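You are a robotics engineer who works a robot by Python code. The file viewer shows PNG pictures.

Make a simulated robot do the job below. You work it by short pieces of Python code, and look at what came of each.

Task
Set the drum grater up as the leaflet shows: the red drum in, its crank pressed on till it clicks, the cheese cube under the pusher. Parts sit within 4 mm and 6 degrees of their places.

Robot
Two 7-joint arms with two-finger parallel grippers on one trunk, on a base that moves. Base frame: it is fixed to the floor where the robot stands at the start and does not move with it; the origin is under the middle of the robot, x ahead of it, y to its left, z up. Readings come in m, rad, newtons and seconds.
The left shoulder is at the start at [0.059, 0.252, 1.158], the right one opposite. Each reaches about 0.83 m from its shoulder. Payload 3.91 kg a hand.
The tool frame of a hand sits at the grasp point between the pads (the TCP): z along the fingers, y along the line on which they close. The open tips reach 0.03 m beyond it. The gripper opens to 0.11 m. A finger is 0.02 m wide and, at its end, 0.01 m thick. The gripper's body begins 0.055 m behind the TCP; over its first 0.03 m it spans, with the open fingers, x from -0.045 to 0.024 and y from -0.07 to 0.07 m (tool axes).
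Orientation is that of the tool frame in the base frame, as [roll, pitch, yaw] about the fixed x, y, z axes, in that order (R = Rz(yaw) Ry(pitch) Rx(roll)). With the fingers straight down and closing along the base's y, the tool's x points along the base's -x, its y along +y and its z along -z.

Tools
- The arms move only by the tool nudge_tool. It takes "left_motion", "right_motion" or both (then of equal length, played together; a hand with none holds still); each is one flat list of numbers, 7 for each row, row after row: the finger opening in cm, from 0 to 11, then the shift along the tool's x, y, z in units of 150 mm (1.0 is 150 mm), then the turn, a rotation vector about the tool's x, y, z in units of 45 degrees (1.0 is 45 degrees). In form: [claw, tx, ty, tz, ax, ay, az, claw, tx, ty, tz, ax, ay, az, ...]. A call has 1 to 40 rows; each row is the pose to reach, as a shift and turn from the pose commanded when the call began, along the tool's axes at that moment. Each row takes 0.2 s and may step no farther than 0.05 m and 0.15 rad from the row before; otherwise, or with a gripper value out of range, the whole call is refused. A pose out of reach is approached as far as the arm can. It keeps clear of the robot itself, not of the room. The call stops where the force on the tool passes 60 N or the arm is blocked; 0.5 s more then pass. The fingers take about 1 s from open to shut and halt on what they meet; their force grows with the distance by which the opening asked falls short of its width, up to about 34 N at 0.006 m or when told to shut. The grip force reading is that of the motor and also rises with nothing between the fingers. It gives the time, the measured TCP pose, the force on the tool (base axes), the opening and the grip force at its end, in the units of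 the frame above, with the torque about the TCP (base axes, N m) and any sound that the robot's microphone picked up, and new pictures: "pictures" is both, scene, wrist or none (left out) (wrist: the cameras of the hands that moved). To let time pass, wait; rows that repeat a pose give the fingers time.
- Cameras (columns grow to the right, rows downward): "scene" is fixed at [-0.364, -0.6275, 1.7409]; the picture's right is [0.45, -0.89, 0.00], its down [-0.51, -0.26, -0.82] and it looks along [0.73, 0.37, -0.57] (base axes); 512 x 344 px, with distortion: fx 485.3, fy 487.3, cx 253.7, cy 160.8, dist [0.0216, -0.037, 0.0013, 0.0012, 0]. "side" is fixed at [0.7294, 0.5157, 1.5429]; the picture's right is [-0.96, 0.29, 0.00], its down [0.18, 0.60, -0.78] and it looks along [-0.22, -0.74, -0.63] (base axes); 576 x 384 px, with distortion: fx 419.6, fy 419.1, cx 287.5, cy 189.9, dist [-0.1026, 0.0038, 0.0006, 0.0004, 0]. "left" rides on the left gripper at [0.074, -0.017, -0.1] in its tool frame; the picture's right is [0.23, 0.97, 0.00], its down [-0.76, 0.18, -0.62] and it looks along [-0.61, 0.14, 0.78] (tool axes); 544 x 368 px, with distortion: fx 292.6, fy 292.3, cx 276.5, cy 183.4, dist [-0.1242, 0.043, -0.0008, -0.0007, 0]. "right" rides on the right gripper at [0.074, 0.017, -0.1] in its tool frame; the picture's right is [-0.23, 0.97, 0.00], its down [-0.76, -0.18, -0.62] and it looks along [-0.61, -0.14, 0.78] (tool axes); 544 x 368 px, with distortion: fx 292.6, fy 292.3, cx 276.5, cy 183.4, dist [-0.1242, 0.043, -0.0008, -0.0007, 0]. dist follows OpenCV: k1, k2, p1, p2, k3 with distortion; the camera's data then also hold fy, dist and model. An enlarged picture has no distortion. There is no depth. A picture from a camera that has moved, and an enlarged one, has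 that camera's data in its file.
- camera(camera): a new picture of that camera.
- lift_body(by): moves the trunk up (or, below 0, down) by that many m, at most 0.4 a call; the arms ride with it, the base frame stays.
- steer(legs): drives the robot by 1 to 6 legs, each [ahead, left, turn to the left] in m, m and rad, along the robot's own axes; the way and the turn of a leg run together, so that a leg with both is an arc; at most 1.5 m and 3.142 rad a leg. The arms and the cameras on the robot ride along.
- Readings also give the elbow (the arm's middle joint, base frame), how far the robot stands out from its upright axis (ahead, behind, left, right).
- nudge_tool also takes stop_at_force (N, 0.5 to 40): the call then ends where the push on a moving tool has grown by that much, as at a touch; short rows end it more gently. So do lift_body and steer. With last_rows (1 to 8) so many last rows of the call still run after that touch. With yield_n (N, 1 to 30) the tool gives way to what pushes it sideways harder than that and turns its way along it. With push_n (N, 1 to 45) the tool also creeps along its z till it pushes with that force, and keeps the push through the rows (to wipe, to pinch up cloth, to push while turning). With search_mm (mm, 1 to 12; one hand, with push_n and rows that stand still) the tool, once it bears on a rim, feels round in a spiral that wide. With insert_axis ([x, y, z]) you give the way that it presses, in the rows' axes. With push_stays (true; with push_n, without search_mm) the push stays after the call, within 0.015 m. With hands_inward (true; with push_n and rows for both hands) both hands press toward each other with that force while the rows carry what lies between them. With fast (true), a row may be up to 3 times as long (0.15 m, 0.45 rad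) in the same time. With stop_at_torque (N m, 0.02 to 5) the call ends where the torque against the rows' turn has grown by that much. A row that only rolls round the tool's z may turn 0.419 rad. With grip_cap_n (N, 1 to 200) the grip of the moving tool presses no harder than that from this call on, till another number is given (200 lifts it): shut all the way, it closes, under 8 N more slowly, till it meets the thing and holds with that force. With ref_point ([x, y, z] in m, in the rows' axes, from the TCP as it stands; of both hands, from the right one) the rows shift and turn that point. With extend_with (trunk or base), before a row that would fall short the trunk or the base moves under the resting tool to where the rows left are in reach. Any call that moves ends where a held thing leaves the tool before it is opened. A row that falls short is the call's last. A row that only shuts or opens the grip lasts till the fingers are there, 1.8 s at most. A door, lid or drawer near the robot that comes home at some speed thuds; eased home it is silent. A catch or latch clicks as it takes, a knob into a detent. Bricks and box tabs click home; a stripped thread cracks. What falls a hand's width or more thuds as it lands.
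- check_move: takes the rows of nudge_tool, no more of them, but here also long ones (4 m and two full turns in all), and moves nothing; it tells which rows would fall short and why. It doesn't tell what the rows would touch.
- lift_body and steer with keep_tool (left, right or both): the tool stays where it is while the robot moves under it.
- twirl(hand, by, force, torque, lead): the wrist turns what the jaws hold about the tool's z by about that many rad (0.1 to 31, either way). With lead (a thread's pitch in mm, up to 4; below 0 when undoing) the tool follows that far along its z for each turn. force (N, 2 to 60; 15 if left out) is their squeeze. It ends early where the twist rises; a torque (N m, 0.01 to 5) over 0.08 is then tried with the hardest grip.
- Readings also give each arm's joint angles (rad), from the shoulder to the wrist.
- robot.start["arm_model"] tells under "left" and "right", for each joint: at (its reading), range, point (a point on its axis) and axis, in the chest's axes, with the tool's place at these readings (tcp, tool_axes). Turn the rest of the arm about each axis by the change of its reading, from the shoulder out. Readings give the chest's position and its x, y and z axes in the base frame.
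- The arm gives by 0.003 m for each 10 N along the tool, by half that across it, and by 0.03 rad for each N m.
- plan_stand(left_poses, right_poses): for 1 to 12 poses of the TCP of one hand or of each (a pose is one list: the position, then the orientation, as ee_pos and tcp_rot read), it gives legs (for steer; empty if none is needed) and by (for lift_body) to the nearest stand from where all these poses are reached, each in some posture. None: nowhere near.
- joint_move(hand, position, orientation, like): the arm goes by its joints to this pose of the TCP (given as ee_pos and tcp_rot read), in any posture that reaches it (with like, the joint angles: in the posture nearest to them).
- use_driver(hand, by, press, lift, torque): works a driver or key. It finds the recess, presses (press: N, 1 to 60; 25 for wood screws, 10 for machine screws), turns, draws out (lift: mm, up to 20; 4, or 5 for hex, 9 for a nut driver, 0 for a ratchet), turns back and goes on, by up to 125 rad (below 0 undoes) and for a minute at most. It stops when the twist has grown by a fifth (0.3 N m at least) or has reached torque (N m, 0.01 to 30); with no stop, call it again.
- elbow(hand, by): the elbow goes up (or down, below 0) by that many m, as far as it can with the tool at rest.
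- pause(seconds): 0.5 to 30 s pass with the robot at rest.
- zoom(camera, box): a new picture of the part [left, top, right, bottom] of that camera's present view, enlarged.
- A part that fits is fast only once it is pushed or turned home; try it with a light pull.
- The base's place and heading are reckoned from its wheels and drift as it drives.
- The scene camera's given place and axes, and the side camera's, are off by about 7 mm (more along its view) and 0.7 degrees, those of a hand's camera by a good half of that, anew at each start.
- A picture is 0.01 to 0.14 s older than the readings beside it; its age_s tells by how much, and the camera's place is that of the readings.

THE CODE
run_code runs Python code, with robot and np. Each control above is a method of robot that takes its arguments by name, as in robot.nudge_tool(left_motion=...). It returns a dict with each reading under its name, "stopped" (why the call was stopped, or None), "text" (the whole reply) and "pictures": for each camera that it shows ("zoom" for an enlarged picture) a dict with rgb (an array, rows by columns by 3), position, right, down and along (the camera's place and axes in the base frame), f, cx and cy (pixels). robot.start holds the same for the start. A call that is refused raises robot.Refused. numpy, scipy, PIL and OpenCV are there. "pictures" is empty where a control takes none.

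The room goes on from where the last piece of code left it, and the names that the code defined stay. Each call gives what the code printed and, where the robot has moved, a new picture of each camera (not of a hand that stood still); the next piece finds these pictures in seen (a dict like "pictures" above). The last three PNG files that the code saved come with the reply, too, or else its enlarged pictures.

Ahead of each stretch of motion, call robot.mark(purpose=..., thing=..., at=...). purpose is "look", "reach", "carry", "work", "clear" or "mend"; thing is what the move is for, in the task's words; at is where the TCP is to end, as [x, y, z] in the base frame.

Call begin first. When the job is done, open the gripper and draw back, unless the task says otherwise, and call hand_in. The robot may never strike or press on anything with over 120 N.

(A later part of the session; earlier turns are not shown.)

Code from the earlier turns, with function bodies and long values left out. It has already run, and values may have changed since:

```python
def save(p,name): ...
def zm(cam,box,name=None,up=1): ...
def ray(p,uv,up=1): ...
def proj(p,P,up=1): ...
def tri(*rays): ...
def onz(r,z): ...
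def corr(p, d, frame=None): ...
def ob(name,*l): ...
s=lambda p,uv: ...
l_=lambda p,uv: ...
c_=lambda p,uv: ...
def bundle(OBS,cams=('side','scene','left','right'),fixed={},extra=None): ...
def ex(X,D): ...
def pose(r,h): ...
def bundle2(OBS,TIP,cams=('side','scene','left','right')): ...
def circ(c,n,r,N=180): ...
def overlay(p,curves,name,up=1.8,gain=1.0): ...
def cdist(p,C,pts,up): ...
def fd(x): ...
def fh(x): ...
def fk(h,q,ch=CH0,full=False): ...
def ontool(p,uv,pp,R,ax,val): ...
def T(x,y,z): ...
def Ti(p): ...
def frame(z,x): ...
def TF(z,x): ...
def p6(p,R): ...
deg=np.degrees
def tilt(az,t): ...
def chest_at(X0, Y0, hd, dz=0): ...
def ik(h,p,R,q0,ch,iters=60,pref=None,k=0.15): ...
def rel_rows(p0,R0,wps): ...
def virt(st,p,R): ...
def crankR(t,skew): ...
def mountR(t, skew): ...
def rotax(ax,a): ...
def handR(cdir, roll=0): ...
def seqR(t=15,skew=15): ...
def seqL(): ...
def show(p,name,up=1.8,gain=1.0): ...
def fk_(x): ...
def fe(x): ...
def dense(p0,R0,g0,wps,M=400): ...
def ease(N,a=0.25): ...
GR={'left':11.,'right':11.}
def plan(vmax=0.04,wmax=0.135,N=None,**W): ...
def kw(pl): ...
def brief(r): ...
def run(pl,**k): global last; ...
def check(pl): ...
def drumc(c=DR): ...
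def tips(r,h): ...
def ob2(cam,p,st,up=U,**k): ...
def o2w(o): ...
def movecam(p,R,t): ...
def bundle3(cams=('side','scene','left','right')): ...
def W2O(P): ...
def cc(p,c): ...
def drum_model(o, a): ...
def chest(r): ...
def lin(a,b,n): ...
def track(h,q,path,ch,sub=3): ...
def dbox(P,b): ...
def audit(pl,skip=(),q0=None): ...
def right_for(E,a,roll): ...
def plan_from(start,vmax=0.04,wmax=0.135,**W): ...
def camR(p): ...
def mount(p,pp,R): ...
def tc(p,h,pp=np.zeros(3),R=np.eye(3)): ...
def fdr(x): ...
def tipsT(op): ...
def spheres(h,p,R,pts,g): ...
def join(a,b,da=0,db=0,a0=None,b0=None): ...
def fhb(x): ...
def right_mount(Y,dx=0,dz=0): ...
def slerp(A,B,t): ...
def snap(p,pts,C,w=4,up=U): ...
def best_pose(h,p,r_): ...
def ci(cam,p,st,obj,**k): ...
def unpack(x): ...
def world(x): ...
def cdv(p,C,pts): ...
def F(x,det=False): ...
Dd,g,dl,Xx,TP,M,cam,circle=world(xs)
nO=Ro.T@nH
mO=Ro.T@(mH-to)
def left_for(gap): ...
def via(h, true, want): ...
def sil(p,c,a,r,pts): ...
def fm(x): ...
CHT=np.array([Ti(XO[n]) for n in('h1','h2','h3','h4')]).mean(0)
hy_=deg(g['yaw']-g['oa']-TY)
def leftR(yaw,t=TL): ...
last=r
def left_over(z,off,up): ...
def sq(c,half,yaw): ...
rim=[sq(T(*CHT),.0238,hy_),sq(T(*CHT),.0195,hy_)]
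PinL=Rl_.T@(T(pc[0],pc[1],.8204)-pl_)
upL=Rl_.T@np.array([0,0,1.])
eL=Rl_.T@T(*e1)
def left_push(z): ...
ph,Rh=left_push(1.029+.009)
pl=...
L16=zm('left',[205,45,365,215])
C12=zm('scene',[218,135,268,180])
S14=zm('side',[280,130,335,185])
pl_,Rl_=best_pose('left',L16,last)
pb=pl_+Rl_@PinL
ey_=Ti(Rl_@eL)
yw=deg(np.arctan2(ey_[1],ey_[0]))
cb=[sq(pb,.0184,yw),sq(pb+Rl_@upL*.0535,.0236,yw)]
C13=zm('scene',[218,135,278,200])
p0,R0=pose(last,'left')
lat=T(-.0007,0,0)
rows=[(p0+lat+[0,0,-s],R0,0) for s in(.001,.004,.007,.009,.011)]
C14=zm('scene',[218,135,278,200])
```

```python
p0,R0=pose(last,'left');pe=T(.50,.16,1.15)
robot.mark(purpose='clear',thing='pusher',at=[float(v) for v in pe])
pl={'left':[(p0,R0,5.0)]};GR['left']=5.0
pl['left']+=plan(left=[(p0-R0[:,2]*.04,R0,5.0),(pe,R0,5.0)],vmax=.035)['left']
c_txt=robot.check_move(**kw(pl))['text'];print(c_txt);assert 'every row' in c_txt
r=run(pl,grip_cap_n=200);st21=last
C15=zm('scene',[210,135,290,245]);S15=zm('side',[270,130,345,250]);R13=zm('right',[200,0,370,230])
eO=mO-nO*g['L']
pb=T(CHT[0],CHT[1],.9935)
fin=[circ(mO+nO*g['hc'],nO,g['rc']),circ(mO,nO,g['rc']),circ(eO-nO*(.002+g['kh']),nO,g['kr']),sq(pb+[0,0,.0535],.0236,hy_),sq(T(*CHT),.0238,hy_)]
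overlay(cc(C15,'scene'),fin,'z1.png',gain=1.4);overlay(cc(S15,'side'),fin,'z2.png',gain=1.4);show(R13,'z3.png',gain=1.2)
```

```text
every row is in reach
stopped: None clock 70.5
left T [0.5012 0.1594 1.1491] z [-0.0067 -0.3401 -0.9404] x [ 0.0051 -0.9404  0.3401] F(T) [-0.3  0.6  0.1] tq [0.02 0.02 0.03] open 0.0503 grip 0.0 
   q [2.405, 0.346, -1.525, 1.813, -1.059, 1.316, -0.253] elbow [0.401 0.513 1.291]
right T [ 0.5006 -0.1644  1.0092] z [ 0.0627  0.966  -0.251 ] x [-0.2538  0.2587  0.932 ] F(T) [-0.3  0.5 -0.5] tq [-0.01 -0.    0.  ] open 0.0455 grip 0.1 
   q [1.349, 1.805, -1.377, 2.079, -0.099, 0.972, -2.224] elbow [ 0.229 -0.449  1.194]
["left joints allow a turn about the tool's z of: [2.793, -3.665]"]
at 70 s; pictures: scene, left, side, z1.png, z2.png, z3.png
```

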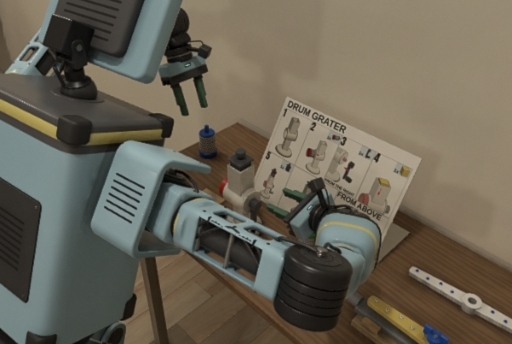

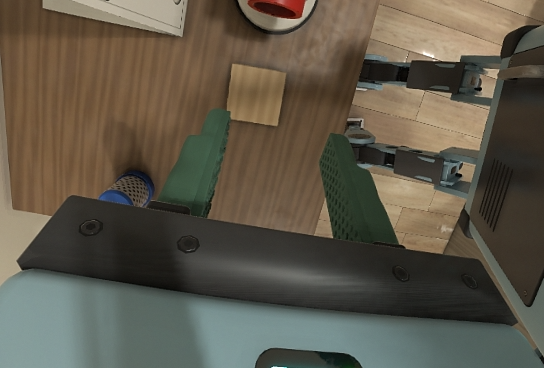

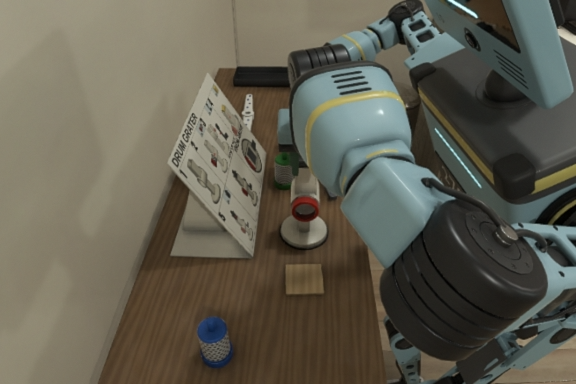

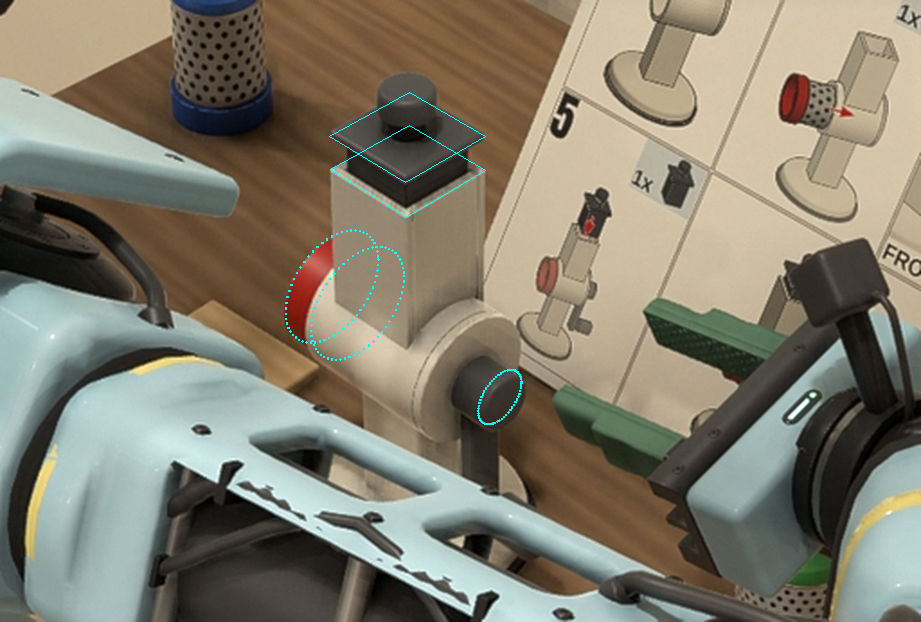

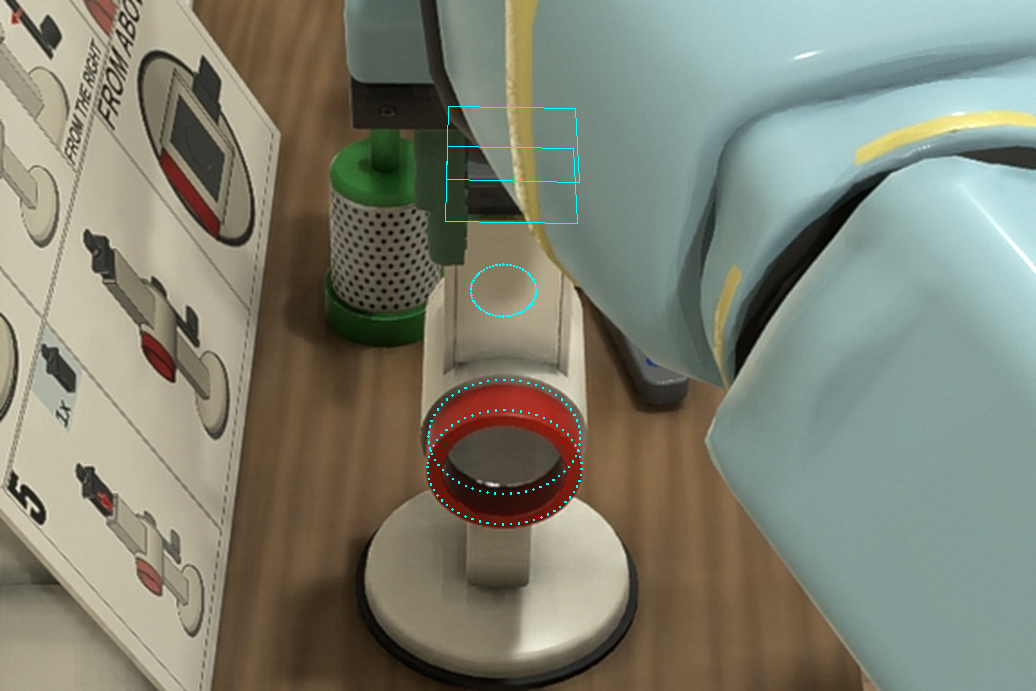

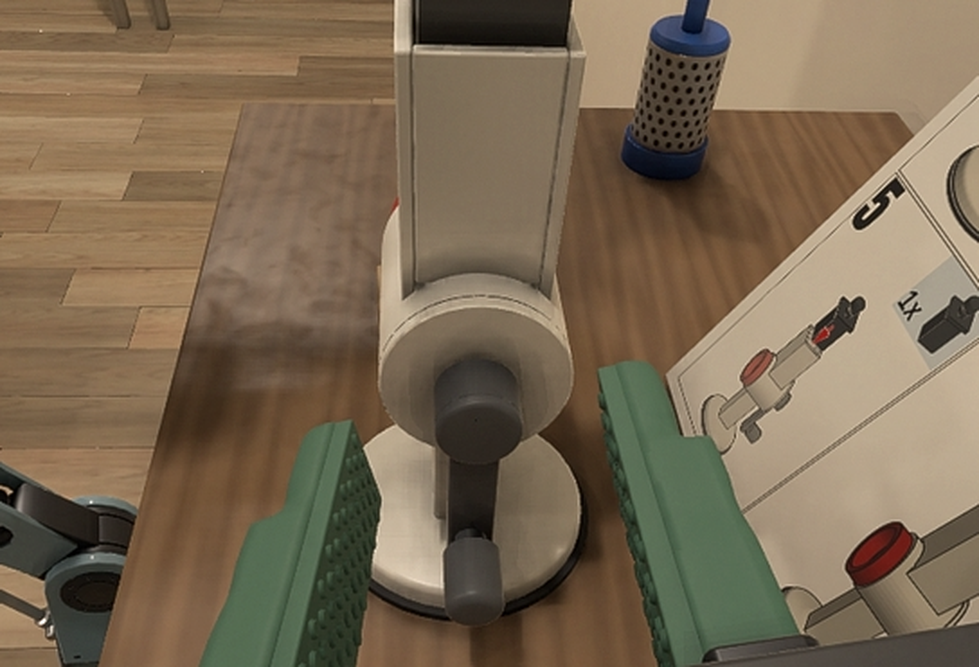

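Request:
hand_in()

```text
Handed in.
```

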